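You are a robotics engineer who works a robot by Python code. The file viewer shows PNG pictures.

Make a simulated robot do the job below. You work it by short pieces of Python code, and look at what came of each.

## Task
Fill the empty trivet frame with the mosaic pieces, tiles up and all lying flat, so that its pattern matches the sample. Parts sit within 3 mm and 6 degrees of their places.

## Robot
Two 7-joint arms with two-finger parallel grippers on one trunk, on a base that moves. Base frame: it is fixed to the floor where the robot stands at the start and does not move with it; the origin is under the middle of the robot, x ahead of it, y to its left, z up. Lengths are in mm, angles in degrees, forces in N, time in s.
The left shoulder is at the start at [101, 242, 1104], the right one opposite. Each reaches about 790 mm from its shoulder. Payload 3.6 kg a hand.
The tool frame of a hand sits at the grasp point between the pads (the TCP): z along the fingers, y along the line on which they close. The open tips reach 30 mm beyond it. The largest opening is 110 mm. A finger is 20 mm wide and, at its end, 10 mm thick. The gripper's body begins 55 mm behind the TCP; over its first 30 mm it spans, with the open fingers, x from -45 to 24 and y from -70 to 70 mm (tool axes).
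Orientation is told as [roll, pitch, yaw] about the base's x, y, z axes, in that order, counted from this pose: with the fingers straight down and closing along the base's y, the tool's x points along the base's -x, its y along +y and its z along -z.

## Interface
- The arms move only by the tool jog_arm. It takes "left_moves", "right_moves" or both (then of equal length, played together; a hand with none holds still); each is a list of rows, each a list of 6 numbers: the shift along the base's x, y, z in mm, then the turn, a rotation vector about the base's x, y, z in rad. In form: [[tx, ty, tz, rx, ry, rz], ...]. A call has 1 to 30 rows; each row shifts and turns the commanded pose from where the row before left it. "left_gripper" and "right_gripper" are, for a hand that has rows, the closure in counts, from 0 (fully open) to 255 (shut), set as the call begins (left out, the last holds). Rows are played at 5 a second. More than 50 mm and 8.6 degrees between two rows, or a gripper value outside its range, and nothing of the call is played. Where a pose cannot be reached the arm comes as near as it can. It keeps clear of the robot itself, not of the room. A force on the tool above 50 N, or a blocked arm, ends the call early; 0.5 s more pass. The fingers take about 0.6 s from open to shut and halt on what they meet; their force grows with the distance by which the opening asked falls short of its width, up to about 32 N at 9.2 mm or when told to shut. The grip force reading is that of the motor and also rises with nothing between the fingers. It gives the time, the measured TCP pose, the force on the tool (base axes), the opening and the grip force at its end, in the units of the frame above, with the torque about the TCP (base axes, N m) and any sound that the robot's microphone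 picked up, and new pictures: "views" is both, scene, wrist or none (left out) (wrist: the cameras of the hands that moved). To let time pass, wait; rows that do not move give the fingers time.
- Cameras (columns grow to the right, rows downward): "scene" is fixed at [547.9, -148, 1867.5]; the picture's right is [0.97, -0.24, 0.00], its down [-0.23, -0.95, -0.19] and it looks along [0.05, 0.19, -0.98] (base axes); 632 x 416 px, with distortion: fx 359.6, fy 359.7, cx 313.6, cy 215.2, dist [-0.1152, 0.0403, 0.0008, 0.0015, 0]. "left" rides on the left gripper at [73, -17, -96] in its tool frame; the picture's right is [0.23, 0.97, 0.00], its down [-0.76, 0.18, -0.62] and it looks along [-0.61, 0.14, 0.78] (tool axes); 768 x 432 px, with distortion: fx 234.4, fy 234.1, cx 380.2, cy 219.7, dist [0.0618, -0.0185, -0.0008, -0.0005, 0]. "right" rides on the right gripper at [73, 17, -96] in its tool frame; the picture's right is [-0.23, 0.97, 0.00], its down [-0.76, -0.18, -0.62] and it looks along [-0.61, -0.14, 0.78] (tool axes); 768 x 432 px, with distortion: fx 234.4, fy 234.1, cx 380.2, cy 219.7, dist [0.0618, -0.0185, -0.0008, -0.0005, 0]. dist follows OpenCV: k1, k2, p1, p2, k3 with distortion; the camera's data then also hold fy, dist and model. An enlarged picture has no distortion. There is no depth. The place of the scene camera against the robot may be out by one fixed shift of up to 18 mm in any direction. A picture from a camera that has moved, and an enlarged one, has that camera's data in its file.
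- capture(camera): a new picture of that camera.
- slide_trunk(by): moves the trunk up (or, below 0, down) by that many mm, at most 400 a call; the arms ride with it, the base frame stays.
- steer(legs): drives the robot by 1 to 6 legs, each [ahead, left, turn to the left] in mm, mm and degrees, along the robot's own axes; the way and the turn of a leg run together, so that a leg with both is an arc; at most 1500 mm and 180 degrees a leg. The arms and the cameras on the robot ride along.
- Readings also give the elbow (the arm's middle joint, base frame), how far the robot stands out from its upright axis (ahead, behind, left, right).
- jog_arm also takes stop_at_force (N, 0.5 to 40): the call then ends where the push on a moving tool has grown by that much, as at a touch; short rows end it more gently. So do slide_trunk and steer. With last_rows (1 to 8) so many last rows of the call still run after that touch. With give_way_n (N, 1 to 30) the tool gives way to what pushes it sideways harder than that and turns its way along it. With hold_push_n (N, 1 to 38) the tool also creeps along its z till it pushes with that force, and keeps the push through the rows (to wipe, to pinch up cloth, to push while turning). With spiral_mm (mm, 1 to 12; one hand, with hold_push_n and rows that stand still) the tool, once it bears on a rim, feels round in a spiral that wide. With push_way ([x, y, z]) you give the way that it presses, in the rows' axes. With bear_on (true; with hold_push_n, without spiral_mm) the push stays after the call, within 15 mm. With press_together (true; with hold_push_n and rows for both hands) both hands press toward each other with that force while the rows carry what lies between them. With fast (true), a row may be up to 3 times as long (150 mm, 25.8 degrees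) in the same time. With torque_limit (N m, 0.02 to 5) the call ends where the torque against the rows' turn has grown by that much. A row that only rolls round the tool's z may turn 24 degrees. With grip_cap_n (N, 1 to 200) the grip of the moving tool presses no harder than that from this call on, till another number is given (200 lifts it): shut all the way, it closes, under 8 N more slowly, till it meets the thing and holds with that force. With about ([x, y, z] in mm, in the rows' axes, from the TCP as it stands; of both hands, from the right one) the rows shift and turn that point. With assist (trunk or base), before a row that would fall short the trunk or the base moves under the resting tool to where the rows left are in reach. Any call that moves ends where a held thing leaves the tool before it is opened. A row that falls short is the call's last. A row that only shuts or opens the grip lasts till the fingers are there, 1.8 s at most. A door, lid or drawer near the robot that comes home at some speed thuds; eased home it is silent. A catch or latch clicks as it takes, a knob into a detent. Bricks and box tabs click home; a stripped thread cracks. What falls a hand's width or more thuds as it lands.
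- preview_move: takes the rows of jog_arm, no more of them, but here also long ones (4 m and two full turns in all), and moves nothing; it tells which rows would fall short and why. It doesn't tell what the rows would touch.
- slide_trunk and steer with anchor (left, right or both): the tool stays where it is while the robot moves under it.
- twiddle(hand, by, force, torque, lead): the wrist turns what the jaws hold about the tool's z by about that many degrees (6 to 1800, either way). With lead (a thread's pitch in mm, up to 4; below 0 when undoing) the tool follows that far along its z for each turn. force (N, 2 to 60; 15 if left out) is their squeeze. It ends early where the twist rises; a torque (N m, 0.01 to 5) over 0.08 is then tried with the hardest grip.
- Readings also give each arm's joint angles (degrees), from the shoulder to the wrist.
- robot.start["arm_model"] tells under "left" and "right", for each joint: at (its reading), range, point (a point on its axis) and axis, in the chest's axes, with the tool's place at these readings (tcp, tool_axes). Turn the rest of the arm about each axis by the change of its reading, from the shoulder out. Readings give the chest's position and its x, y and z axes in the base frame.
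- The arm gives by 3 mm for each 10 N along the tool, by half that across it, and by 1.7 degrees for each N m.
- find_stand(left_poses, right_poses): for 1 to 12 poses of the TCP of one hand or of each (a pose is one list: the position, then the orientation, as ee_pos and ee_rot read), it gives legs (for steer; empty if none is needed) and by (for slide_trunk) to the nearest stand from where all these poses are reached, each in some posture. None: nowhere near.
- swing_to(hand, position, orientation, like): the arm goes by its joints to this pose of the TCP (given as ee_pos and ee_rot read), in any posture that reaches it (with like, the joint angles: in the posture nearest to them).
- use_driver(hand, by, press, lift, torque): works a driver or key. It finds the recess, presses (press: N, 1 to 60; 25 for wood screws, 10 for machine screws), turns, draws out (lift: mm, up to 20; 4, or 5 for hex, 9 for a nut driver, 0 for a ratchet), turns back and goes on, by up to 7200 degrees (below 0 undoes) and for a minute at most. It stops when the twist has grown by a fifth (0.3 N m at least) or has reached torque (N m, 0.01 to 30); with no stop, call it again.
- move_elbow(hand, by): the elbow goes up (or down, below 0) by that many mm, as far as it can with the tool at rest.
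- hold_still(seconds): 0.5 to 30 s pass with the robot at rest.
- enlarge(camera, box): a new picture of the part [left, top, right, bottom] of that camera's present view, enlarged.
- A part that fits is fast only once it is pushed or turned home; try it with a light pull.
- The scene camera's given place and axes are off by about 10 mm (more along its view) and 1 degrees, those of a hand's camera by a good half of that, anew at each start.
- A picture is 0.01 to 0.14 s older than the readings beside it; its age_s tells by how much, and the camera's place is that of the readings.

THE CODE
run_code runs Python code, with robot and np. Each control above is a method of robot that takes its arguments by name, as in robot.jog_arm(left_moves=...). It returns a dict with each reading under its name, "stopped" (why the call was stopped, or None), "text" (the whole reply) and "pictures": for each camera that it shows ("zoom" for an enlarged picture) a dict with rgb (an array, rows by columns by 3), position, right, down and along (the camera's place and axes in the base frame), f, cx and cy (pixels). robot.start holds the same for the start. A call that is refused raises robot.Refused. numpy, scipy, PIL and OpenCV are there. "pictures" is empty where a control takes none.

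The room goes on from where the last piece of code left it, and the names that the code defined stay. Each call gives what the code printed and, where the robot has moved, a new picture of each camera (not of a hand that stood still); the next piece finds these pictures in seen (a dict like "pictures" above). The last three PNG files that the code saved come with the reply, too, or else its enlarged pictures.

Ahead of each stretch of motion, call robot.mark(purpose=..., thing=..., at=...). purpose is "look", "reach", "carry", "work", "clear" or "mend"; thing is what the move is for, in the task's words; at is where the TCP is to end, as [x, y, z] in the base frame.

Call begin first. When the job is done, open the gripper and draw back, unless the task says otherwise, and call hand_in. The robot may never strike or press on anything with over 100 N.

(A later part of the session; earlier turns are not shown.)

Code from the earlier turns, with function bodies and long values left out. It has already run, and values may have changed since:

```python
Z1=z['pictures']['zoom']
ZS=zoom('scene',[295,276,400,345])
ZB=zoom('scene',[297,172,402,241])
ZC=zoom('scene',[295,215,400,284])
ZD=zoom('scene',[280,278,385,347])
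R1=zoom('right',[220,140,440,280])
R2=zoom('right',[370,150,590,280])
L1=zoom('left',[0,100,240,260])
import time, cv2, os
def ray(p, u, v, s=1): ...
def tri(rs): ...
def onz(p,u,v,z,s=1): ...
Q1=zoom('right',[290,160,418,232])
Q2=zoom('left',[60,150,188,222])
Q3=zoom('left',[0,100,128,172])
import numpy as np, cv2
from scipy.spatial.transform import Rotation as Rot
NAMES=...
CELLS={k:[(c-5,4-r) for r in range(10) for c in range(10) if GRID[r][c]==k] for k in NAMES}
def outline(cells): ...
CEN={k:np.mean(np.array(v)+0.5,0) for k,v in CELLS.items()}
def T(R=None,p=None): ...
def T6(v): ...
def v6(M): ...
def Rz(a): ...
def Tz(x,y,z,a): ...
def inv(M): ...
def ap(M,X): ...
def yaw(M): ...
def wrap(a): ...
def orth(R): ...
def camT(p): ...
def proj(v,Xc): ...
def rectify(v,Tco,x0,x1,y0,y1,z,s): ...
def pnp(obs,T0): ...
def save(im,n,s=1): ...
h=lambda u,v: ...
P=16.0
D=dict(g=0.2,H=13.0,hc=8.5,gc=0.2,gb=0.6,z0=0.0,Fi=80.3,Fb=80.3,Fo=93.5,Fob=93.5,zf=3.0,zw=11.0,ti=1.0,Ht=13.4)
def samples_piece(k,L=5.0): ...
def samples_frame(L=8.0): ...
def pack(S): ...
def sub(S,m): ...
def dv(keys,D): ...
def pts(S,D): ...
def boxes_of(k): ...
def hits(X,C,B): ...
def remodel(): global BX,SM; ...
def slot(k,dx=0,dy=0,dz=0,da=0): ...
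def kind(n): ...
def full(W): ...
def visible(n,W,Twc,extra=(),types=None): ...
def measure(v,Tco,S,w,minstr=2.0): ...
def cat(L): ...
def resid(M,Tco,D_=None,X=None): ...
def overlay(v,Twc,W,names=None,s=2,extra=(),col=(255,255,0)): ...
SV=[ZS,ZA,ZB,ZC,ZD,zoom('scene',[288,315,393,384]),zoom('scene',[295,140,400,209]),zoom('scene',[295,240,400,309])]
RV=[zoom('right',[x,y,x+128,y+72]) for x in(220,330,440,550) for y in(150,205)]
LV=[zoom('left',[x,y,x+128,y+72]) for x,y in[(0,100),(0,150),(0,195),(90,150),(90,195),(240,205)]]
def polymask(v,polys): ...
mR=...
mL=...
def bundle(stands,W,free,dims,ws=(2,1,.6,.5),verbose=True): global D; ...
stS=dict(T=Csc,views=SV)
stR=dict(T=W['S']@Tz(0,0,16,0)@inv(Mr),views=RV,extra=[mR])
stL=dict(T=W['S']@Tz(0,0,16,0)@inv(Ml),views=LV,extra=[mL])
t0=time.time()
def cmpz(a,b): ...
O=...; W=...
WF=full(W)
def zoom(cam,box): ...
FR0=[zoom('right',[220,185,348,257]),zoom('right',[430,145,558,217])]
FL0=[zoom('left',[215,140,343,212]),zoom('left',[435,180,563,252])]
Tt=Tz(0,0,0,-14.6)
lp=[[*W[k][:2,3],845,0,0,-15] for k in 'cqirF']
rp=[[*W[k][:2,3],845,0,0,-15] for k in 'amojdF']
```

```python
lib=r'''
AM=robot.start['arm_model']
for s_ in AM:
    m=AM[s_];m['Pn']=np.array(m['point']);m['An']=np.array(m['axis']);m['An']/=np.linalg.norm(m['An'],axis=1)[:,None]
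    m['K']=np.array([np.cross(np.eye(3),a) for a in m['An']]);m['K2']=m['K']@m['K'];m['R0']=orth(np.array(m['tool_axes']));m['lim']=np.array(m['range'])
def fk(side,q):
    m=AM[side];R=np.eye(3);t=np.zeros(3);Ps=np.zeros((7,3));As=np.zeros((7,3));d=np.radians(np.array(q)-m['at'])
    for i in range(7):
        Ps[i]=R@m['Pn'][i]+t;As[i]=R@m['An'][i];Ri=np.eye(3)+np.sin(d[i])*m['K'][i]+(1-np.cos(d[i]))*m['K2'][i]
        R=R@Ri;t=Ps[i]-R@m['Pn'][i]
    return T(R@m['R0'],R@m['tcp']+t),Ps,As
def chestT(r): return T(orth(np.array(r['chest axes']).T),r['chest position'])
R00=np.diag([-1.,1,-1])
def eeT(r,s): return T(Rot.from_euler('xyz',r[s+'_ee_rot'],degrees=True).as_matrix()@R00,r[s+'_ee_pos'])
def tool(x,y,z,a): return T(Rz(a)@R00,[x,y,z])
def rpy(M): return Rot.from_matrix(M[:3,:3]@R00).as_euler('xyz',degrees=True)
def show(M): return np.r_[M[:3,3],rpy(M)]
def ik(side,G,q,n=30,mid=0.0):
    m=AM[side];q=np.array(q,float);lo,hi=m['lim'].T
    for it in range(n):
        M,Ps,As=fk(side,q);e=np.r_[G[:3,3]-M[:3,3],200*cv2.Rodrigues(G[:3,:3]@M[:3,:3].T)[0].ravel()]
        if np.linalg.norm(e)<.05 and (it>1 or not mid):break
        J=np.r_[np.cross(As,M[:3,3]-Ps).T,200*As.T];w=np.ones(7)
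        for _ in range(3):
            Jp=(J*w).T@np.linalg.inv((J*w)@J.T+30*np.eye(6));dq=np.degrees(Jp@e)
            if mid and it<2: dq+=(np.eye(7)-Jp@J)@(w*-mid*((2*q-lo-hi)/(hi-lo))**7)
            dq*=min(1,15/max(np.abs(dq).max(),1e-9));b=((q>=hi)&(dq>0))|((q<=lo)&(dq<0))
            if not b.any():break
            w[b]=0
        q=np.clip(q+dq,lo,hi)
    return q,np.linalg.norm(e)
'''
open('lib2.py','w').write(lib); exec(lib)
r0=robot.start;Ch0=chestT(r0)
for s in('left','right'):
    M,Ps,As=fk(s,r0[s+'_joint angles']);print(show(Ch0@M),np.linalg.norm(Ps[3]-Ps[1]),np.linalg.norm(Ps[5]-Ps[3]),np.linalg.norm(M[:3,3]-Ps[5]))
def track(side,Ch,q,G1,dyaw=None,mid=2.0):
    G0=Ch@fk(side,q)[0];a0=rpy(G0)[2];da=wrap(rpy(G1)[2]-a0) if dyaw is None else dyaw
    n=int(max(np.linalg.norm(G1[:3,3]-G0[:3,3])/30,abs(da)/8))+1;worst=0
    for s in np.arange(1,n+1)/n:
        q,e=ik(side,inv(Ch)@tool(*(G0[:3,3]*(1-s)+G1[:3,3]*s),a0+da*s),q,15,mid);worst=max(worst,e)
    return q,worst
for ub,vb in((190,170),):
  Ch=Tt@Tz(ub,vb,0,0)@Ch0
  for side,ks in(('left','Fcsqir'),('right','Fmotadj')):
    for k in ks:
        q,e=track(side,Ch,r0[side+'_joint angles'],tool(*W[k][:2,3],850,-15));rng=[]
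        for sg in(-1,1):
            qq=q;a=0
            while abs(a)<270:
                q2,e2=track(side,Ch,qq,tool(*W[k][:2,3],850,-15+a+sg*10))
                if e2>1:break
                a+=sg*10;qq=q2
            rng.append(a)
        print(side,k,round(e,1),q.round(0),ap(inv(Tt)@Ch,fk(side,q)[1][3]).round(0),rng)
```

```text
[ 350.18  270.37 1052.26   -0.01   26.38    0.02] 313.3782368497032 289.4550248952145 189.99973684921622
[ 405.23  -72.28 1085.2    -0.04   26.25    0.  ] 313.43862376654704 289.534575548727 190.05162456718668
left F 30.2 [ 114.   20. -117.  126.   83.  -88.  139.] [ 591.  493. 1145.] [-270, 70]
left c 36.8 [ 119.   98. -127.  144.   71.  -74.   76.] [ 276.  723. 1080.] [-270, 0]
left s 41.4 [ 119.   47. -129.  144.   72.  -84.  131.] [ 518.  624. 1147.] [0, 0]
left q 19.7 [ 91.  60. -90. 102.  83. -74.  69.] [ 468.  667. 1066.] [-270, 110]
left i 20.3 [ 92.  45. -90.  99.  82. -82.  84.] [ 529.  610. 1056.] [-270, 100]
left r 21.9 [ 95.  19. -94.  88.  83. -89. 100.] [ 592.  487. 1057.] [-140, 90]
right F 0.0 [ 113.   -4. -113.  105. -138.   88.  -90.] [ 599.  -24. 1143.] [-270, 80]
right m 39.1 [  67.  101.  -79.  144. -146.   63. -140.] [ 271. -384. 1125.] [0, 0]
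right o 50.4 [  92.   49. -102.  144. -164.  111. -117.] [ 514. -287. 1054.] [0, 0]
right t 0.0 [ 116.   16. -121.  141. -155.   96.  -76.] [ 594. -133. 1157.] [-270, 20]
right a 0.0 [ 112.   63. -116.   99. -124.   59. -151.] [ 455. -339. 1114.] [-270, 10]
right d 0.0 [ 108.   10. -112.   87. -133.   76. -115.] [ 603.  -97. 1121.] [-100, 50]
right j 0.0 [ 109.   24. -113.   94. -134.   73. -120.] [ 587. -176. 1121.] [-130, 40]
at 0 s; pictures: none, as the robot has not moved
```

```python
for s_ in AM: AM[s_]['R0']=orth(np.array(AM[s_]['tool_axes']).T)
def survey(ub,vb,dz,hd=0,sets=(('left','Fcsqirt'),('right','Fmotadj'))):
  Ch=Tt@Tz(ub,vb,dz,hd)@Ch0;print('stand',ub,vb,dz,hd)
  for side,ks in sets:
    for k in ks:
        q,e=track(side,Ch,r0[side+'_joint angles'],tool(*W[k][:2,3],850,-15));rng=[]
        for sg in(-1,1):
            qq=q;a=0
            while abs(a)<270:
                q2,e2=track(side,Ch,qq,tool(*W[k][:2,3],850,-15+a+sg*10))
                if e2>1:break
                a+=sg*10;qq=q2
            rng.append(a)
        print(side,k,round(e,1),q.round(0),ap(inv(Tt)@Ch,fk(side,q)[1][3]).round(0),rng)
survey(190,170,0);survey(150,170,0);survey(170,170,100)
print(robot.preview_move(left_moves=[[200,-200,-200,0,0,0]]))
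print(robot.preview_move(right_moves=[[100,150,-230,0,0,0],[0,0,0,0,0,-1],[0,0,0,0,0,-1],[0,0,0,0,0,-1],[0,0,0,0,0,3],[0,0,0,0,0,1],[0,0,0,0,0,1],[0,0,0,0,0,1]]))
```

```text
stand 190 170 0 0
left F 0.0 [  94.   25.  -91.  109.  114. -107.  118.] [ 582.  517. 1054.] [-270, 90]
left c 0.0 [ 91.  84. -91. 130. 110. -97.  76.] [ 354.  718. 1089.] [-270, 100]
left s 0.0 [  91.   53.  -90.  132.  112. -106.  112.] [ 497.  644. 1058.] [-270, 70]
left q 0.0 [  89.   47.  -79.   79.  115. -108.   65.] [ 520.  619. 1051.] [-250, 130]
left i 0.0 [  90.   33.  -80.   74.  114. -109.   75.] [ 563.  557. 1046.] [-260, 120]
left r 0.0 [  92.    9.  -82.   60.  113. -109.   85.] [ 599.  433. 1048.] [-260, 110]
left t 0.0 [  98.   -2.  -97.  103.  115. -102.  136.] [ 601.  373. 1072.] [-270, 70]
right F 0.0 [ 107.   -0. -106.   90. -112.   89. -117.] [ 603.  -44. 1115.] [-270, 50]
right m 0.0 [ 118.   88. -120.  133. -128.   95. -162.] [ 333. -383. 1099.] [-270, 10]
right o 0.0 [ 111.   52. -114.  142. -128.   89. -115.] [ 504. -302. 1120.] [-270, 70]
right t 0.0 [ 109.   27. -109.  128. -122.   88. -104.] [ 582. -187. 1122.] [-270, 80]
right a 42.6 [ 129.   45. -145.   79.  -86.   68. -172.] [ 512. -280. 1184.] [0, 0]
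right d 0.0 [ 105.    3. -107.   61. -106.   91. -150.] [ 605.  -62. 1105.] [-270, 20]
right j 0.0 [ 106.   16. -108.   68. -107.   89. -156.] [ 599. -133. 1110.] [-270, 10]
stand 150 170 0 0
left F 0.0 [  93.   23.  -89.  100.  115. -108.  111.] [ 545.  508. 1051.] [-270, 100]
left c 0.0 [ 90.  78. -88. 121. 112. -99.  74.] [ 345.  710. 1082.] [-270, 100]
left s 0.0 [  90.   50.  -88.  123.  113. -107.  106.] [ 468.  633. 1056.] [-270, 80]
left q 0.0 [  90.   39.  -77.   64.  114. -109.   58.] [ 507.  585. 1049.] [-230, 130]
left i 0.0 [  91.   25.  -78.   58.  112. -109.   67.] [ 541.  518. 1047.] [-240, 130]
left r 0.0 [  93.   -0.  -80.   38.  110. -107.   71.] [ 560.  382. 1055.] [-240, 110]
left t 0.0 [  97.   -1.  -95.   96.  115. -103.  129.] [ 561.  378. 1065.] [-270, 80]
right F 0.0 [ 106.   -1. -106.   80. -110.   89. -126.] [ 563.  -36. 1112.] [-270, 40]
right m 0.0 [ 118.   80. -119.  125. -124.   92. -162.] [ 330. -376. 1109.] [-270, 10]
right o 0.0 [ 111.   51. -113.  134. -124.   88. -122.] [ 470. -296. 1122.] [-270, 60]
right t 0.0 [ 109.   27. -108.  121. -120.   88. -112.] [ 542. -188. 1122.] [-270, 70]
right a 83.0 [ 128.   41. -146.   69.  -83.   67. -172.] [ 485. -264. 1185.] [0, 0]
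right d 0.0 [ 103.   -5. -108.   41. -104.   93. -164.] [ 560.  -19. 1093.] [-270, 0]
right j 0.0 [ 104.    9. -109.   50. -104.   92. -168.] [ 564.  -94. 1100.] [-270, 0]
stand 170 170 100 0
left F 0.0 [  80.   23.  -91.   98.   98. -100.  107.] [ 546.  505. 1085.] [-270, 80]
left c 0.0 [ 78.  75. -94. 118.  93. -81.  70.] [ 368.  705. 1155.] [-250, 100]
left s 0.0 [ 76.  49. -91. 120.  93. -96. 102.] [ 473.  629. 1101.] [-270, 70]
left q 0.0 [ 80.  39. -79.  63. 104. -94.  52.] [ 514.  584. 1105.] [-220, 140]
left i 0.0 [ 81.  25. -79.  58. 102. -96.  61.] [ 546.  518. 1097.] [-230, 130]
left r 0.0 [ 83.  -0. -81.  37.  99. -95.  66.] [ 566.  381. 1101.] [-230, 120]
left t 0.0 [  82.   -1.  -99.   92.   99. -100.  127.] [ 560.  375. 1085.] [-270, 60]
right F 0.0 [  95.   -3. -111.   78. -117.   81. -120.] [ 577.  -28. 1148.] [-270, 50]
right m 0.0 [ 102.   77. -123.  122. -130.   73. -150.] [ 366. -370. 1186.] [-270, 20]
right o 0.0 [  98.   47. -121.  130. -139.   78. -113.] [ 500. -283. 1167.] [-270, 80]
right t 0.0 [  97.   24. -116.  117. -132.   80. -104.] [ 564. -175. 1159.] [-270, 90]
right a 41.1 [ 103.   44. -121.   66. -101.   68. -172.] [ 513. -271. 1186.] [0, 0]
right d 0.0 [  92.   -5. -109.   39. -107.   83. -158.] [ 572.  -17. 1135.] [-270, 10]
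right j 0.0 [  94.    9. -109.   49. -107.   81. -162.] [ 578.  -93. 1143.] [-270, 10]
{'stopped': None, 'text': 'every row is in reach', 'every row is in reach': '', 'pictures': {}}
{'stopped': None, 'text': 'right hand would fall short: row 6, 7, 8 (row 6: joint 7 at its end (1 is at the shoulder); short by 0.0 mm and 13.0 degrees; another posture of the arm reaches the last pose; with assist the robot looks for a place from which the rows are in reach)', 'right hand would fall short': 'row 6, 7, 8 (row 6: joint 7 at its end (1 is at the shoulder); short by 0.0 mm and 13.0 degrees; another posture of the arm reaches the last pose; with assist the robot looks for a place from which the rows are in reach)', 'pictures': {}}
at 0 s; pictures: scene
```

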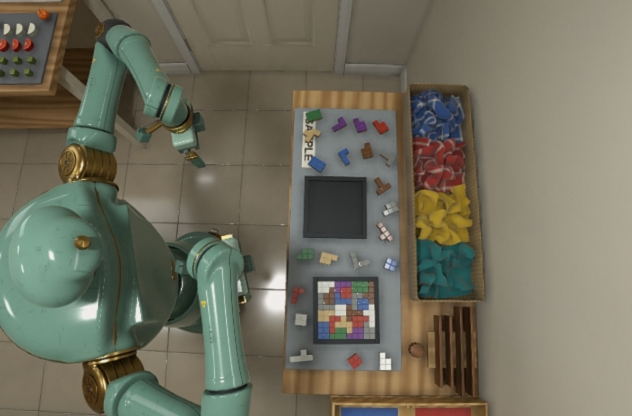

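```python
lib=r'''
from scipy.optimize import linprog
KS=list(NAMES);OWN={c:k for k in KS for c in CELLS[k]}
ADJ=[sorted({(OWN.get((i,j),'#'),OWN.get((i+di,j+dj),'#')) for i in range(-6,5) for j in range(-6,5)}-{(k,k) for k in KS+['#']}) for di,dj in((1,0),(0,1))]
def grips(k):
    C=np.array(CELLS[k])*P-CEN[k]*P;G=[]
    for ax in(0,1):
        o=1-ax
        for s in np.arange(C[:,o].min()+2,C[:,o].max()+P-1,1.0):
            near=(C[:,o]<s+12.4)&(C[:,o]+P>s-12.4);lo=C[near,ax].min();hi=C[near,ax].max()
            sp=[]
            for e in(lo,hi):
                m=near&(np.abs(C[:,ax]-e)<1);sp.append((max(C[m,o].min(),s-10),min(C[m,o].max()+P,s+10)))
            a,b=max(sp[0][0],sp[1][0]),min(sp[0][1],sp[1][1])
            if b-a<12.5:continue
            c=np.zeros(2);c[ax]=(lo+hi+P)/2;c[o]=s;under=set()
            for e0,e1 in((lo-14,lo-1),(hi+P+1,hi+P+14)):
                for e in(e0,e1):
                    for ss in(s-11.4,s,s+11.4):
                        p=np.zeros(2);p[ax]=e;p[o]=ss;under.add(OWN.get(tuple(np.floor(p/P+CEN[k]).astype(int)),'#'))
            G.append(dict(k=k,ax=ax,c=c,w=hi+P-lo,ov=b-a,ecc=abs(a+b)/2,out=max(a,-b),under=under-{k}))
    return G
GR={k:grips(k) for k in KS}
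def lp(order,ax,gmin=.2,gap=.5,wall=.55,cap=1.2):
    n=21;ix={k:i for i,k in enumerate(KS)};pos={k:i for i,k in enumerate(order)};pos['#']=-1;A=[];b=[]
    def con(d,v):
        r=np.zeros(3*n+1)
        for i,x in d:r[i]+=x
        A.append(r);b.append(v)
    for l,r in ADJ[ax]:
        g=wall if '#' in(l,r) else gap
        con([(ix[k],s) for k,s in((l,1),(r,-1)) if k!='#'],g-gmin)
        late=l if pos[l]>pos[r] else r
        con([(ix[k]+(n if k==late else 0),s) for k,s in((l,1),(r,-1)) if k!='#']+[(2*n+ix[late],1)],g)
    for i in range(n):con([(3*n,1),(2*n+i,-1)],0)
    R=linprog(np.r_[np.zeros(2*n),-np.ones(n),-10],A,b,bounds=[(-1.3,1.3)]*n+[(-4,4)]*n+[(0,cap)]*(n+1))
    return R.x[:n],R.x[n:2*n],R.x[2*n:3*n],R.x[-1]
def gcost(g,placed):
    drop=bool(g['under']&set(placed))
    return (1+g['ecc']*.08+max(g['out']+3,0)*.25 if drop else g['ecc']*.02)+(20-g['ov'])*.04+(g['w']>40)*.15+(g['w']>56)*.3
'''
open('lib3.py','w').write(lib); exec(lib)
for k in KS:
    g=min(GR[k],key=lambda g:gcost(g,KS));print(k,NAMES[k],g['ax'],g['c'],g['w'],g['ov'],round(g['ecc'],1),round(g['out'],1),g['under'])
LEFT=set('cpsbuqheilr');RIGHT=set('okmfaj')
def score(order):
    a=lp(order,0);b=lp(order,1)
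    s=(2.4-a[3]-b[3])*10+((1.2-a[2]).sum()+(1.2-b[2]).sum())*2
    s+=sum(min(gcost(g,order[:i]) for g in GR[k]) for i,k in enumerate(order))*.6
    hs=[k in LEFT for k in order if k in LEFT|RIGHT];s+=.45*sum(x!=y for x,y in zip(hs,hs[1:]))
    return s
import random
t0=time.time();best=[]
for init in('dcbafijmehglqrknpuots','sntogaepubhkfclqirjdm','rutsmqdcbagneopjiflhk'):
    o=list(init);s=score(o);bs,bo=s,o;t1=time.time()
    while time.time()-t1<25:
        Tm=.35*(1-(time.time()-t1)/25)+.02;o2=list(o);k=o2.pop(random.randrange(21));o2.insert(random.randrange(21),k);s2=score(o2)
        if s2<s or random.random()<np.exp((s-s2)/Tm):
            o,s=o2,s2
            if s<bs:bs,bo=s,o
    best.append((bs,''.join(bo)));a=lp(bo,0);b=lp(bo,1);ii=[KS.index(k) for k in bo]
    print(round(bs,2),''.join(bo),''.join('L' if k in LEFT else 'R' if k in RIGHT else '.' for k in bo));print(a[2][ii]);print(b[2][ii]);print(np.array([min(gcost(g,bo[:i]) for g in GR[k]) for i,k in enumerate(bo)]))
B1=zoom('left',[60,255,188,345]);B2=zoom('scene',[390,270,495,339]);save(B1['rgb'],'a.png',2);save(B2['rgb'],'b.png',2)
```

```text
a white P 1 [ 0.2 -1.6] 32.0 20.0 0.2 -9.8 {'#', 'e', 'g'}
b purple L 0 [ 4. -1.] 48.0 13.0 2.5 -4.0 {'e', 'c', 'a'}
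c green block 1 [0. 0.] 32.0 20.0 0.0 -10.0 {'i', '#', 'd'}
d brown Y 1 [-1.8  1.6] 64.0 13.0 1.7 -4.8 {'j', '#', 'm'}
e brown P 0 [-1.6  0.2] 32.0 20.0 0.2 -9.8 {'g', 'b', 'h', 'a'}
f red square 0 [0. 0.] 32.0 20.0 0.0 -10.0 {'i', 'b', 'h', 'c'}
g grey V 0 [-9.6 11.4] 16.0 20.0 11.4 1.4 {'#', 'e'}
h blue L 0 [ 4. -6.] 48.0 16.0 4.0 -4.0 {'i', 'e', 'g'}
i grey L 1 [-6. -4.] 48.0 16.0 4.0 -4.0 {'f', 'l', 'c'}
j blue square 0 [0. 0.] 32.0 20.0 0.0 -10.0 {'i', 'm', 'd'}
k white square 0 [0. 0.] 32.0 20.0 0.0 -10.0 {'n', 'l', 'g'}
l brown T 0 [ 6.4 -2. ] 48.0 16.0 0.0 -8.0 {'m', 'j', 'k', 'q', 'p'}
m white Y 1 [-1.8 -1.6] 64.0 13.0 1.7 -4.8 {'r', 'j', 'd'}
n tan P 1 [ 0.2 -1.6] 32.0 20.0 0.2 -9.8 {'s', 'o', 'g'}
o red L 1 [-6. -4.] 48.0 16.0 4.0 -4.0 {'s', 'n', 'k', 't'}
p tan F 0 [-3.2 -2. ] 48.0 16.0 0.0 -8.0 {'o', 'q', 'u'}
q red P 1 [ 0.2 -1.6] 32.0 20.0 0.2 -9.8 {'m', 'r', 'l', 'u'}
r grey P 0 [1.6 0.2] 32.0 20.0 0.2 -9.8 {'#', 'q', 'u'}
s blue block 0 [0. 0.] 32.0 20.0 0.0 -10.0 {'#', 'o', 't'}
t green P 1 [-0.2  1.6] 32.0 20.0 0.2 -9.8 {'p', '#', 'o'}
u purple P 1 [-0.2  1.6] 32.0 20.0 0.2 -9.8 {'p', '#', 'q'}
27.08 abfhegcsidjmrnukoqtpl RLRLL.LLL.RRL.LRRL.LL
[1.2  1.2  1.2  1.2  0.68 0.68 1.2  1.2  1.2  0.68 0.83 0.83 1.2  1.2  1.2  1.2  1.2  1.2  1.   1.15 0.68]
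[1.2  1.2  1.2  1.2  1.2  1.2  1.2  1.2  1.2  1.2  1.2  1.2  0.85 1.   1.2  1.2  1.2  1.   1.15 1.15 1.15]
[0.   0.18 0.42 0.39 1.02 0.6  0.   0.   0.66 0.67 1.   0.29 0.   0.44 0.   1.   1.63 1.02 0.02 1.31 1.31]
29.99 sadnmogktplehbfqicruj LR..RR.R.LLLLLRLLLLLR
[1.2  1.2  1.2  1.2  1.2  1.2  1.2  1.2  1.2  1.2  1.   1.2  1.2  1.2  1.2  1.15 1.15 1.   1.15 1.   1.2 ]
[1.2  1.2  1.2  1.2  1.2  1.2  0.83 1.2  0.52 0.52 1.2  0.98 1.2  0.83 0.98 1.2  1.2  0.52 0.52 0.52 0.52]
[0.   0.   0.29 0.44 0.29 0.55 0.23 0.42 0.02 0.57 0.23 1.02 1.63 0.18 1.   1.02 0.55 1.   0.02 1.02 1.  ]
30.06 arustqpbonmgfkchiledj RLLL.LLLR.R.RRLLLLL.R
[1.2  1.2  1.2  1.2  0.78 1.2  0.57 1.2  0.57 0.57 0.57 1.2  1.2  1.2  1.2  1.2  1.2  0.57 0.78 0.57 0.72]
[1.2  1.2  1.2  1.2  1.2  1.2  1.2  1.2  1.2  1.2  1.2  1.   1.2  1.2  1.2  1.15 1.2  1.15 1.15 0.85 1.  ]
[0.   0.   0.   0.   0.   0.44 0.63 0.18 1.63 0.54 0.39 0.23 0.42 1.   0.   0.45 0.66 1.31 1.02 0.76 1.  ]
at 0 s; pictures: a.png, b.png
```

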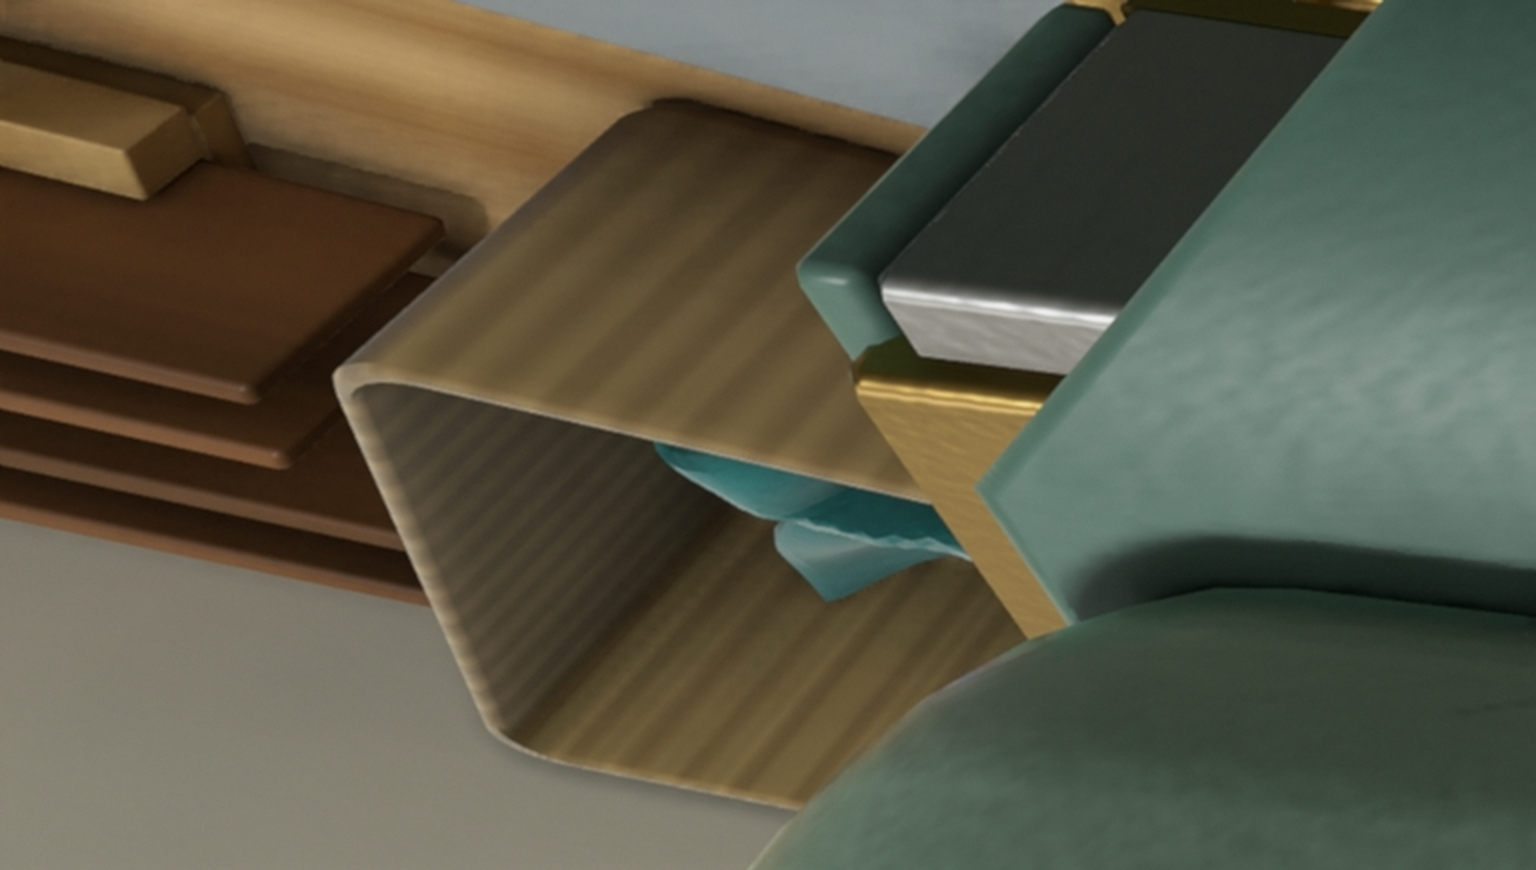

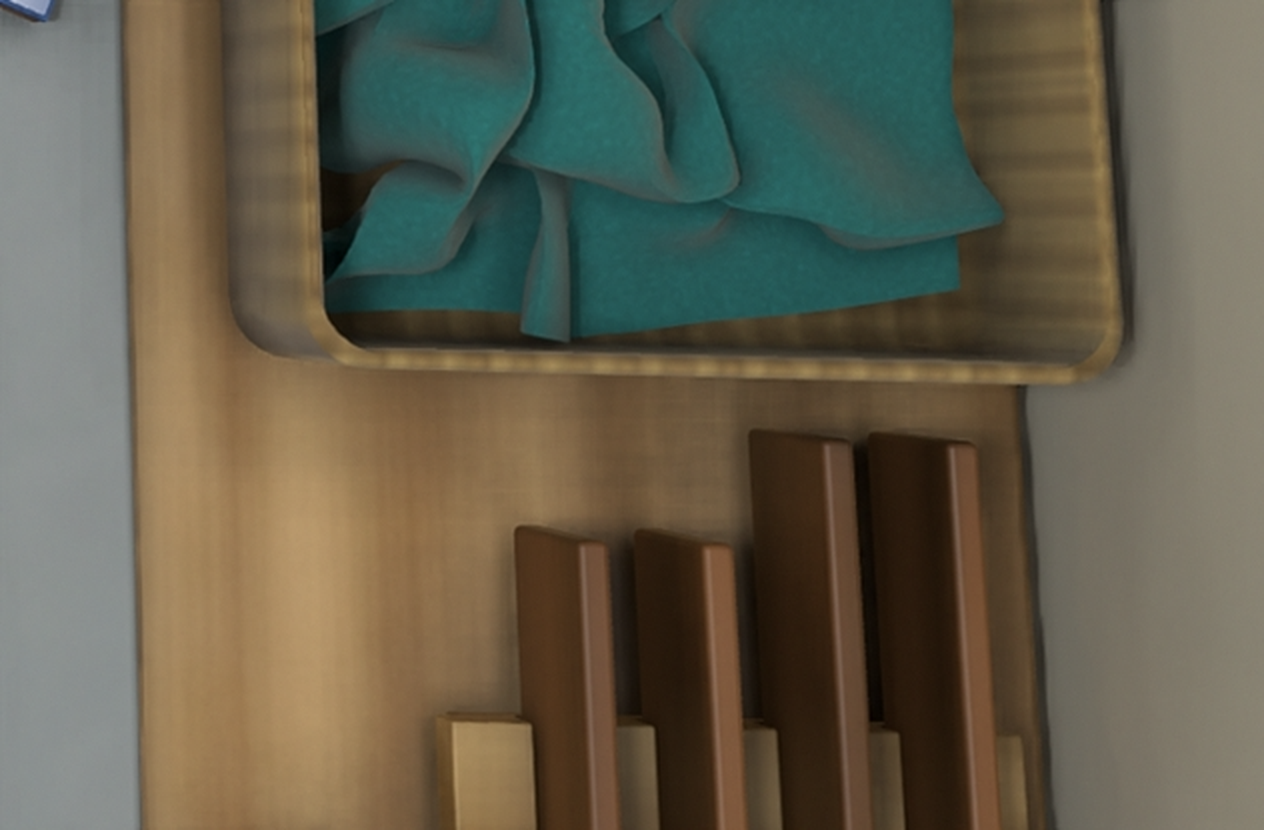

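```python
def rayW(Twc,v,u_,v_):
    uu=h(u_,v_);d=Twc[:3,:3]@np.array([(uu[0]-v['cx'])/v['f'],(uu[1]-v['cy'])/v['f'],1]);return Twc[:3,3],d/np.linalg.norm(d)
for a,b in(((338,372),(320,350)),((640,108),(243,340)),((505,745),(1108,368))):
    X,e=tri([rayW(stL['T'],B1,*a),rayW(stS['T'],B2,*b)]);print(ap(inv(Tt),X),e)
def score(order):
    a=lp(order,0);b=lp(order,1)
    s=(2.4-a[3]-b[3])*10+((1.2-a[2])**2).sum()*5+((1.2-b[2])**2).sum()*5+((1.2-a[2]).sum()+(1.2-b[2]).sum())*.5
    s+=sum(min(gcost(g,order[:i]) for g in GR[k]) for i,k in enumerate(order))*.6
    hs=[k in LEFT for k in order if k in LEFT|RIGHT];s+=.45*sum(x!=y for x,y in zip(hs,hs[1:]))
    return s
def sa(init,secs,T0=.25):
    assert sorted(init)==KS
    o=list(init);s=score(o);bs,bo=s,o;t1=time.time()
    while time.time()-t1<secs:
        Tm=T0*(1-(time.time()-t1)/secs)+.02;o2=list(o);k=o2.pop(random.randrange(21));o2.insert(random.randrange(21),k);s2=score(o2)
        if s2<s or random.random()<np.exp((s-s2)/Tm):
            o,s=o2,s2
            if s<bs:bs,bo=s,o
    best.append((bs,''.join(bo)));a=lp(bo,0);b=lp(bo,1);ii=[KS.index(k) for k in bo]
    print(round(bs,2),''.join(bo),''.join('L' if k in LEFT else 'R' if k in RIGHT else '.' for k in bo));print(a[2][ii]);print(b[2][ii]);print(np.array([min(gcost(g,bo[:i]) for g in GR[k]) for i,k in enumerate(bo)]))
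for init in('srdcbutqiafmjnogehplk','srdcbutqipafmjnogkehl','atnodmjsrcbuqpeigfhlk'): sa(init,45)
```

```text
[860.08 -35.39 866.19] [0.5, 0.5]
[860.42 -34.9  795.09] [0.8, 0.8]
[1045.49  -36.83  865.07] [0.2, 0.2]
34.92 ruqstpoangmklebhfcidj LLLL.LRR..RRLLLLRLL.R
[1.2  1.2  1.2  1.2  0.78 0.57 0.57 1.2  0.57 1.2  0.57 1.2  0.57 1.2  1.2  1.2  1.2  1.2  1.2  0.93 1.08]
[1.2  1.2  1.2  1.2  1.2  1.2  1.2  1.2  1.2  1.   1.2  1.2  1.2  1.15 1.2  1.15 1.2  1.2  1.15 0.85 1.  ]
[0.   0.   0.44 0.   0.   0.63 1.63 0.   0.54 0.23 0.39 1.   1.31 1.02 0.18 1.63 1.   0.   1.63 0.76 1.  ]
31.77 abfhciruedgsqnkmojltp RLRLLLLLL..LL.RRRRL.L
[1.2  1.2  1.2  1.2  1.2  1.2  1.2  1.2  0.68 0.68 0.68 1.2  1.2  1.2  1.2  0.68 1.2  0.83 0.67 0.68 0.67]
[1.2  1.2  1.2  1.2  1.2  1.2  1.2  1.2  1.2  1.2  1.2  1.2  1.2  1.   1.2  0.85 1.2  1.   1.15 1.15 1.15]
[0.   0.18 0.42 0.39 0.   0.66 0.   0.   1.02 0.67 0.6  0.   0.44 0.44 1.   0.39 1.63 1.   1.31 0.02 1.31]
34.5 dmajircguenqbsfhkotpl .RRRLLL.LL.LLLRLRR.LL
[1.2  1.2  1.2  1.2  1.2  1.2  1.2  1.2  1.2  1.2  1.2  1.2  1.   1.2  1.15 1.15 1.2  1.2  1.   1.15 1.  ]
[1.2  1.2  1.2  0.52 1.2  0.52 0.52 1.2  1.2  0.52 1.2  0.67 1.2  0.83 1.2  1.2  1.2  1.2  0.98 1.13 0.83]
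[0.29 0.29 0.   0.42 0.39 0.   1.   0.23 0.   1.02 0.44 1.02 0.18 0.   1.   1.63 1.   1.63 0.02 1.31 1.31]
at 0 s; pictures: none, as the robot has not moved
```

```python
LN=[{k:[l for l,r in ADJ[a] if r==k] for k in KS+['#']} for a in(0,1)];RN=[{k:[r for l,r in ADJ[a] if l==k] for k in KS} for a in(0,1)]
TOPO=[]
for a in(0,1):
    o=[]
    while len(o)<21:o+=[k for k in KS if k not in o and all(l=='#' or l in o for l in LN[a][k])]
    TOPO.append(o+['#'])
def viol(pos,a,c,gmin=.2):
    x={'#':-.05}
    for B in TOPO[a]:
        m=-9
        for k in LN[a][B]:
            m=max(m,x[k]+gmin-.5)
            if pos[k]>pos[B]:
                for A in LN[a][k]:
                    if pos[A]<pos[k]:m=max(m,x[A]+2*c-1)
        if B=='#':return m-.05
        x[B]=m
GT={}
for k in KS:
    d={}
    for g in GR[k]:
        u=tuple(sorted(g['under']-{'#'}));d[u]=min(d.get(u,9),gcost(g,[]))
    GT[k]=(sorted((v,u) for u,v in d.items()),min(gcost(g,KS) for g in GR[k]))
def fscore(o):
    pos={k:i for i,k in enumerate(o)};pos['#']=-1
    s=12*max(0,viol(pos,0,1.0))+12*max(0,viol(pos,1,.85))+3*viol(pos,0,1.2)+3*viol(pos,1,1.2)
    for k in o:
        p=pos[k];c=GT[k][1]
        for v,u in GT[k][0]:
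            if all(pos[x]>p for x in u):c=min(c,v);break
        s+=.6*c
        for a in(0,1):
            if any(pos[x]<p for x in LN[a][k]) and any(pos[x]<p for x in RN[a][k]):s+=.4
    hs=[k in LEFT for k in o if k in LR];return s+.3*sum(x!=y for x,y in zip(hs,hs[1:]))
LR=LEFT|RIGHT
import math
res=[]
for rep in range(12):
    o=random.sample(KS,21);s=fscore(o);bs,bo=s,o;N=40000
    for it in range(N):
        Tm=1.5*(0.04/1.5)**(it/N);o2=list(o);i=random.randrange(21);l=random.choice((1,1,1,2,3));b=o2[i:i+l];del o2[i:i+l];j=random.randrange(len(o2)+1);o2[j:j]=b;s2=fscore(o2)
        if s2<s or random.random()<math.exp((s-s2)/Tm):
            o,s=o2,s2
            if s<bs:bs,bo=s,o
    res.append((bs,''.join(bo)))
def report(bo):
    a=lp(bo,0);b=lp(bo,1);ii=[KS.index(k) for k in bo]
    print(round(fscore(bo),2),''.join(bo),''.join('L' if k in LEFT else 'R' if k in RIGHT else '.' for k in bo));print(a[2][ii]);print(b[2][ii]);print(np.array([min(gcost(g,bo[:i]) for g in GR[k]) for i,k in enumerate(bo)]),np.hypot(a[0],b[0]).max())
for s,o in sorted(res)[:6]:report(o)
```

```text
37.87 abfscheidgnjkomtlruqp RLRLLLLL...RRRR.LLLLL
[1.2  1.2  1.2  1.2  1.2  1.2  0.68 1.2  0.68 0.68 1.2  0.83 1.2  1.2  0.83 1.2  0.68 1.2  1.   0.82 0.68]
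[1.2  1.2  1.2  1.2  1.2  1.2  1.2  1.2  1.2  1.2  1.   1.2  1.2  1.2  1.2  1.15 1.2  0.85 1.2  1.   1.15]
[0.   0.18 0.42 0.   0.   0.39 1.02 0.66 0.67 0.6  0.44 1.   1.   1.63 0.29 0.02 0.63 0.   0.   1.02 1.31] 1.5700318468107581
37.87 absfcheignkdjmorultpq RLLRLLLL..R.RRRLLL.LL
[1.2  1.2  1.2  1.2  1.2  1.2  0.68 1.2  0.68 1.2  1.2  0.68 0.83 0.83 1.2  1.2  1.2  0.68 1.   0.68 0.82]
[1.2  1.2  1.2  1.2  1.2  1.2  1.2  1.2  1.2  1.   1.2  1.2  1.2  1.2  1.2  0.85 1.2  1.2  1.15 1.15 1.  ]
[0.   0.18 0.   0.42 0.   0.39 1.02 0.66 0.6  0.44 1.   0.67 1.   0.29 1.63 0.   0.   0.63 0.02 1.31 1.02] 1.5700318468107581
37.99 abfhcreuisgndqmkjoltp RLRLLLLLLL...LRRRRL.L
[1.2  1.2  1.2  1.2  1.2  1.2  0.68 1.2  1.2  1.2  0.68 1.2  0.68 1.2  0.68 1.2  0.83 1.2  0.67 0.68 0.67]
[1.2  1.2  1.2  1.2  1.2  1.2  1.2  1.2  1.2  1.2  1.2  1.   1.2  1.2  0.85 1.2  1.   1.2  1.15 1.15 1.15]
[0.   0.18 0.42 0.39 0.   0.   1.02 0.   0.66 0.   0.6  0.44 0.67 0.44 0.39 1.   1.   1.63 1.31 0.02 1.31] 1.5700318468107581
37.99 abfhregciuqnskodtmjlp RLRLLL.LLLL.LRR..RRLL
[1.2  1.2  1.2  1.2  1.2  0.68 0.68 1.2  1.2  1.2  1.2  1.2  1.2  1.2  1.2  0.68 0.68 0.68 0.83 0.67 0.67]
[1.2  1.2  1.2  1.2  1.2  1.2  1.2  1.2  1.2  1.2  1.2  1.2  1.   1.2  1.2  1.2  1.15 0.85 1.   1.15 1.15]
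[0.   0.18 0.42 0.39 0.   1.02 0.6  0.   0.66 0.   0.44 0.44 0.   1.   1.63 0.67 0.02 0.39 1.   1.31 1.31] 1.5700318468107581
37.99 arsbfhucqeidgnmkotjpl RLLLRLLLLLL...RRR.RLL
[1.2  1.2  1.2  1.2  1.2  1.2  1.2  1.2  1.2  0.68 1.2  0.68 0.68 1.2  0.68 1.2  1.2  0.68 0.83 0.67 0.67]
[1.2  1.2  1.2  1.2  1.2  1.2  1.2  1.2  1.2  1.2  1.2  1.2  1.2  1.   0.85 1.2  1.2  1.15 1.   1.15 1.15]
[0.   0.   0.   0.18 0.42 0.39 0.   0.   0.44 1.02 0.66 0.67 0.6  0.44 0.39 1.   1.63 0.02 1.   1.31 1.31] 1.408900280360537
37.99 arubfqhegcidnskmjotlp RLLLRLLL.LL..LRRRR.LL
[1.2  1.2  1.2  1.2  1.2  1.2  1.2  0.68 0.68 1.2  1.2  0.68 1.2  1.2  1.2  0.68 0.83 1.2  0.68 0.67 0.67]
[1.2  1.2  1.2  1.2  1.2  1.2  1.2  1.2  1.2  1.2  1.2  1.2  1.2  1.   1.2  0.85 1.   1.2  1.15 1.15 1.15]
[0.   0.   0.   0.18 0.42 0.44 0.39 1.02 0.6  0.   0.66 0.67 0.44 0.   1.   0.39 1.   1.63 0.02 1.31 1.31] 1.5700318468107581
at 0 s; pictures: none, as the robot has not moved
```

```python
tgt=ap(Tt,[188,182,0])[:2];th=-14.6
v=Rz(-th/2)[:2,:2]@tgt/np.sinc(np.radians(th)/2/np.pi);print(tgt,v)
robot.mark(purpose='reach',thing='mosaic pieces',at=ap(Tt@Tz(188,182,0,0),r0['right_ee_pos']).round(0).tolist())
r=robot.steer(legs=[[float(v[0]),float(v[1]),th]]);print(r['text']);r1=r
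```

```text
[227.81 128.73] [210.17 157.06]
t: 3.5
left_ee_pos: [637.8, 299.6, 1053.1]
left_ee_rot: [0.0, 0.0, -14.5]
left_ft_force: [-0.5, 0.1, 1.1]
left_moment: [0.0, 0.01, -0.04]
left_gripper_width: 110.2
left_finger_force: 0.0
left_joint angles: [125.9, 68.4, -82.8, 134.4, 163.9, -130.5, 117.3]
left_elbow: [583.6, 571.4, 1162.8]
right_ee_pos: [603.8, -45.3, 1085.8]
right_ee_rot: [0.1, 0.2, -14.5]
right_ft_force: [-0.4, 0.1, 0.4]
right_moment: [0.02, 0.01, 0.0]
right_gripper_width: 110.3
right_finger_force: 0.1
right_joint angles: [134.5, 26.6, -92.1, 111.0, -95.7, 111.3, -132.0]
right_elbow: [480.2, -304.8, 1251.3]
trunk travel left (down, up): [-221.0, 542.0]
robot x, y, heading: [227.5, 128.8, -14.5]
stands out: [465.0, 299.0, 585.0, 412.0]
chest position: [309.3, 106.9, 1107.7]
chest axes: [[0.9423, -0.2456, -0.2275], [0.2522, 0.9677, -0.0003], [0.2202, -0.0571, 0.9738]]
at 4 s; pictures: scene, right, left
```

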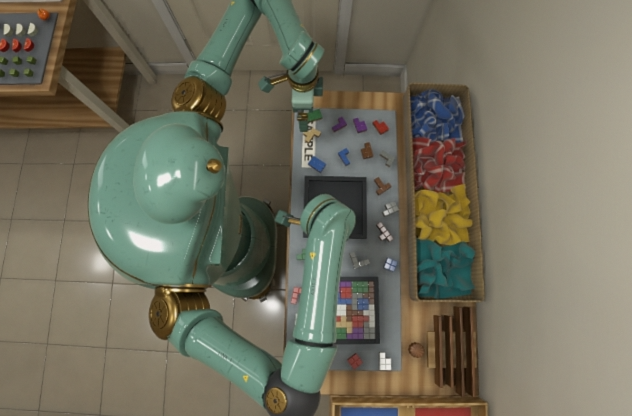

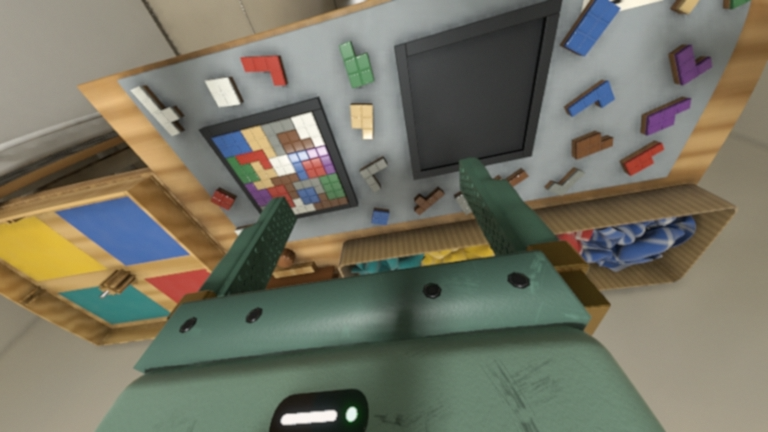

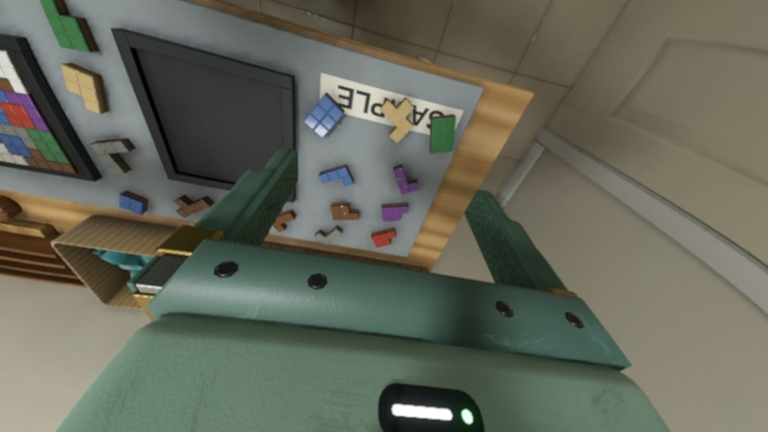

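```python
t0=time.time()
RV1=[zoom('right',[x,y,x+192,y+108]) for x,y in[(120,30),(180,110),(290,30),(330,120),(385,0),(385,80),(545,0),(545,90)]]
LV1=[zoom('left',[x,y,x+192,y+108]) for x,y in[(0,0),(0,100),(110,20),(110,110),(285,80),(285,150)]]
stR1=dict(T=stR['T']@inv(camT(RV[0]))@camT(RV1[0]),views=RV1,extra=[mR]);stL1=dict(T=stL['T']@inv(camT(LV[0]))@camT(LV1[0]),views=LV1,extra=[mL])
_=bundle([stR1,stL1],W,[],[],ws=(5,4,3,3,2,2,1.5,1))
ST=[stS,stR,stL,stR1,stL1]
W,O=bundle(ST,W,list(NAMES)+['F'],['H','zf','zw','hc','g','gb','Fi','Fo','Fob','Fb'],ws=(1.5,1.2,1,.8,.7,.6))
for s in ST:
    n=s['views'][0];print((camT(n)@inv(s['T'])@W['F'])[:3,3],np.degrees(v6(camT(n)@inv(s['T']))[3:]))
for a,b in((stR,stR1),(stL,stL1)):
    print(np.linalg.norm(a['T'][:3,3]-b['T'][:3,3]),np.linalg.norm(a['views'][0]['position']-b['views'][0]['position']))
for rr,s,v in((r0,'right',RV[0]),(r1,'right',RV1[0]),(r0,'left',LV[0]),(r1,'left',LV1[0])):
    x=v6(inv(eeT(rr,s))@camT(v));print(s,x[:3],np.degrees(x[3:]),show(chestT(rr)@fk(s,rr[s+'_joint angles'])[0])-show(eeT(rr,s)))
print(time.time()-t0)
save(overlay(RV1[5],stR1['T'],full(W),extra=[mR]),'a.png');save(overlay(LV1[4],stL1['T'],full(W),extra=[mL]),'b.png');save(overlay(LV1[2],stL1['T'],full(W),extra=[mL]),'c.png')
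```

```text
5 3292 0.314 {}
4 3355 0.179 {}
3 3418 0.147 {}
3 3416 0.147 {}
2 3471 0.122 {}
2 3471 0.121 {}
1.5 3474 0.109 {}
1 3430 0.099 {}
1.5 9769 0.104 {'H': np.float64(12.78), 'zf': np.float64(5.02), 'zw': np.float64(13.33), 'hc': np.float64(8.95), 'g': np.float64(0.26), 'gb': np.float64(0.5), 'Fi': np.float64(80.56), 'Fo': np.float64(93.78), 'Fob': np.float64(93.59), 'Fb': np.float64(80.53)}
1.2 9825 0.095 {'H': np.float64(12.75), 'zf': np.float64(4.92), 'zw': np.float64(13.3), 'hc': np.float64(8.94), 'g': np.float64(0.25), 'gb': np.float64(0.5), 'Fi': np.float64(80.61), 'Fo': np.float64(93.8), 'Fob': np.float64(93.58), 'Fb': np.float64(80.6)}
1 9767 0.088 {'H': np.float64(12.79), 'zf': np.float64(4.9), 'zw': np.float64(13.25), 'hc': np.float64(8.98), 'g': np.float64(0.25), 'gb': np.float64(0.52), 'Fi': np.float64(80.64), 'Fo': np.float64(93.83), 'Fob': np.float64(93.6), 'Fb': np.float64(80.6)}
0.8 9737 0.083 {'H': np.float64(12.79), 'zf': np.float64(4.86), 'zw': np.float64(13.22), 'hc': np.float64(8.98), 'g': np.float64(0.24), 'gb': np.float64(0.52), 'Fi': np.float64(80.68), 'Fo': np.float64(93.86), 'Fob': np.float64(93.61), 'Fb': np.float64(80.64)}
0.7 9731 0.075 {'H': np.float64(12.8), 'zf': np.float64(4.78), 'zw': np.float64(13.13), 'hc': np.float64(9.0), 'g': np.float64(0.24), 'gb': np.float64(0.53), 'Fi': np.float64(80.7), 'Fo': np.float64(93.89), 'Fob': np.float64(93.61), 'Fb': np.float64(80.67)}
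0.6 9704 0.071 {'H': np.float64(12.81), 'zf': np.float64(4.77), 'zw': np.float64(12.98), 'hc': np.float64(9.02), 'g': np.float64(0.25), 'gb': np.float64(0.54), 'Fi': np.float64(80.72), 'Fo': np.float64(93.95), 'Fob': np.float64(93.62), 'Fb': np.float64(80.65)}
[665.36  61.41 809.17] [-0.51 -0.15 -0.1 ]
[679.23  64.58 806.93] [ 0.09 -0.24 -0.05]
[670.22  84.56 800.01] [0.66 0.61 0.68]
[676.57  63.8  806.3 ] [-0.09 -0.22 -0.08]
[674.48  81.88 801.85] [0.79 0.33 0.5 ]
211.34796229040091 208.94863005054614
286.56447052727 289.2449480976289
right [ 71.37  16.13 -96.6 ] [-27.6  -34.39  98.71] [-0.47 -1.38  0.5   0.05 -0.08  0.02]
right [ 72.54  18.57 -96.02] [-27.37 -34.75  98.72] [-0.45  1.18 -0.25 -0.16 -0.17 -0.08]
left [ 73.83 -17.17 -96.2 ] [-32.45 -25.77  73.71] [-1.62 -1.13 -0.64 -0.02  0.04 -0.09]
left [ 72.92 -15.97 -95.4 ] [-32.5  -25.84  73.83] [-1.18  1.15 -0.32 -0.12  0.1   0.05]
39.425580739974976
at 4 s; pictures: a.png, b.png, c.png
```

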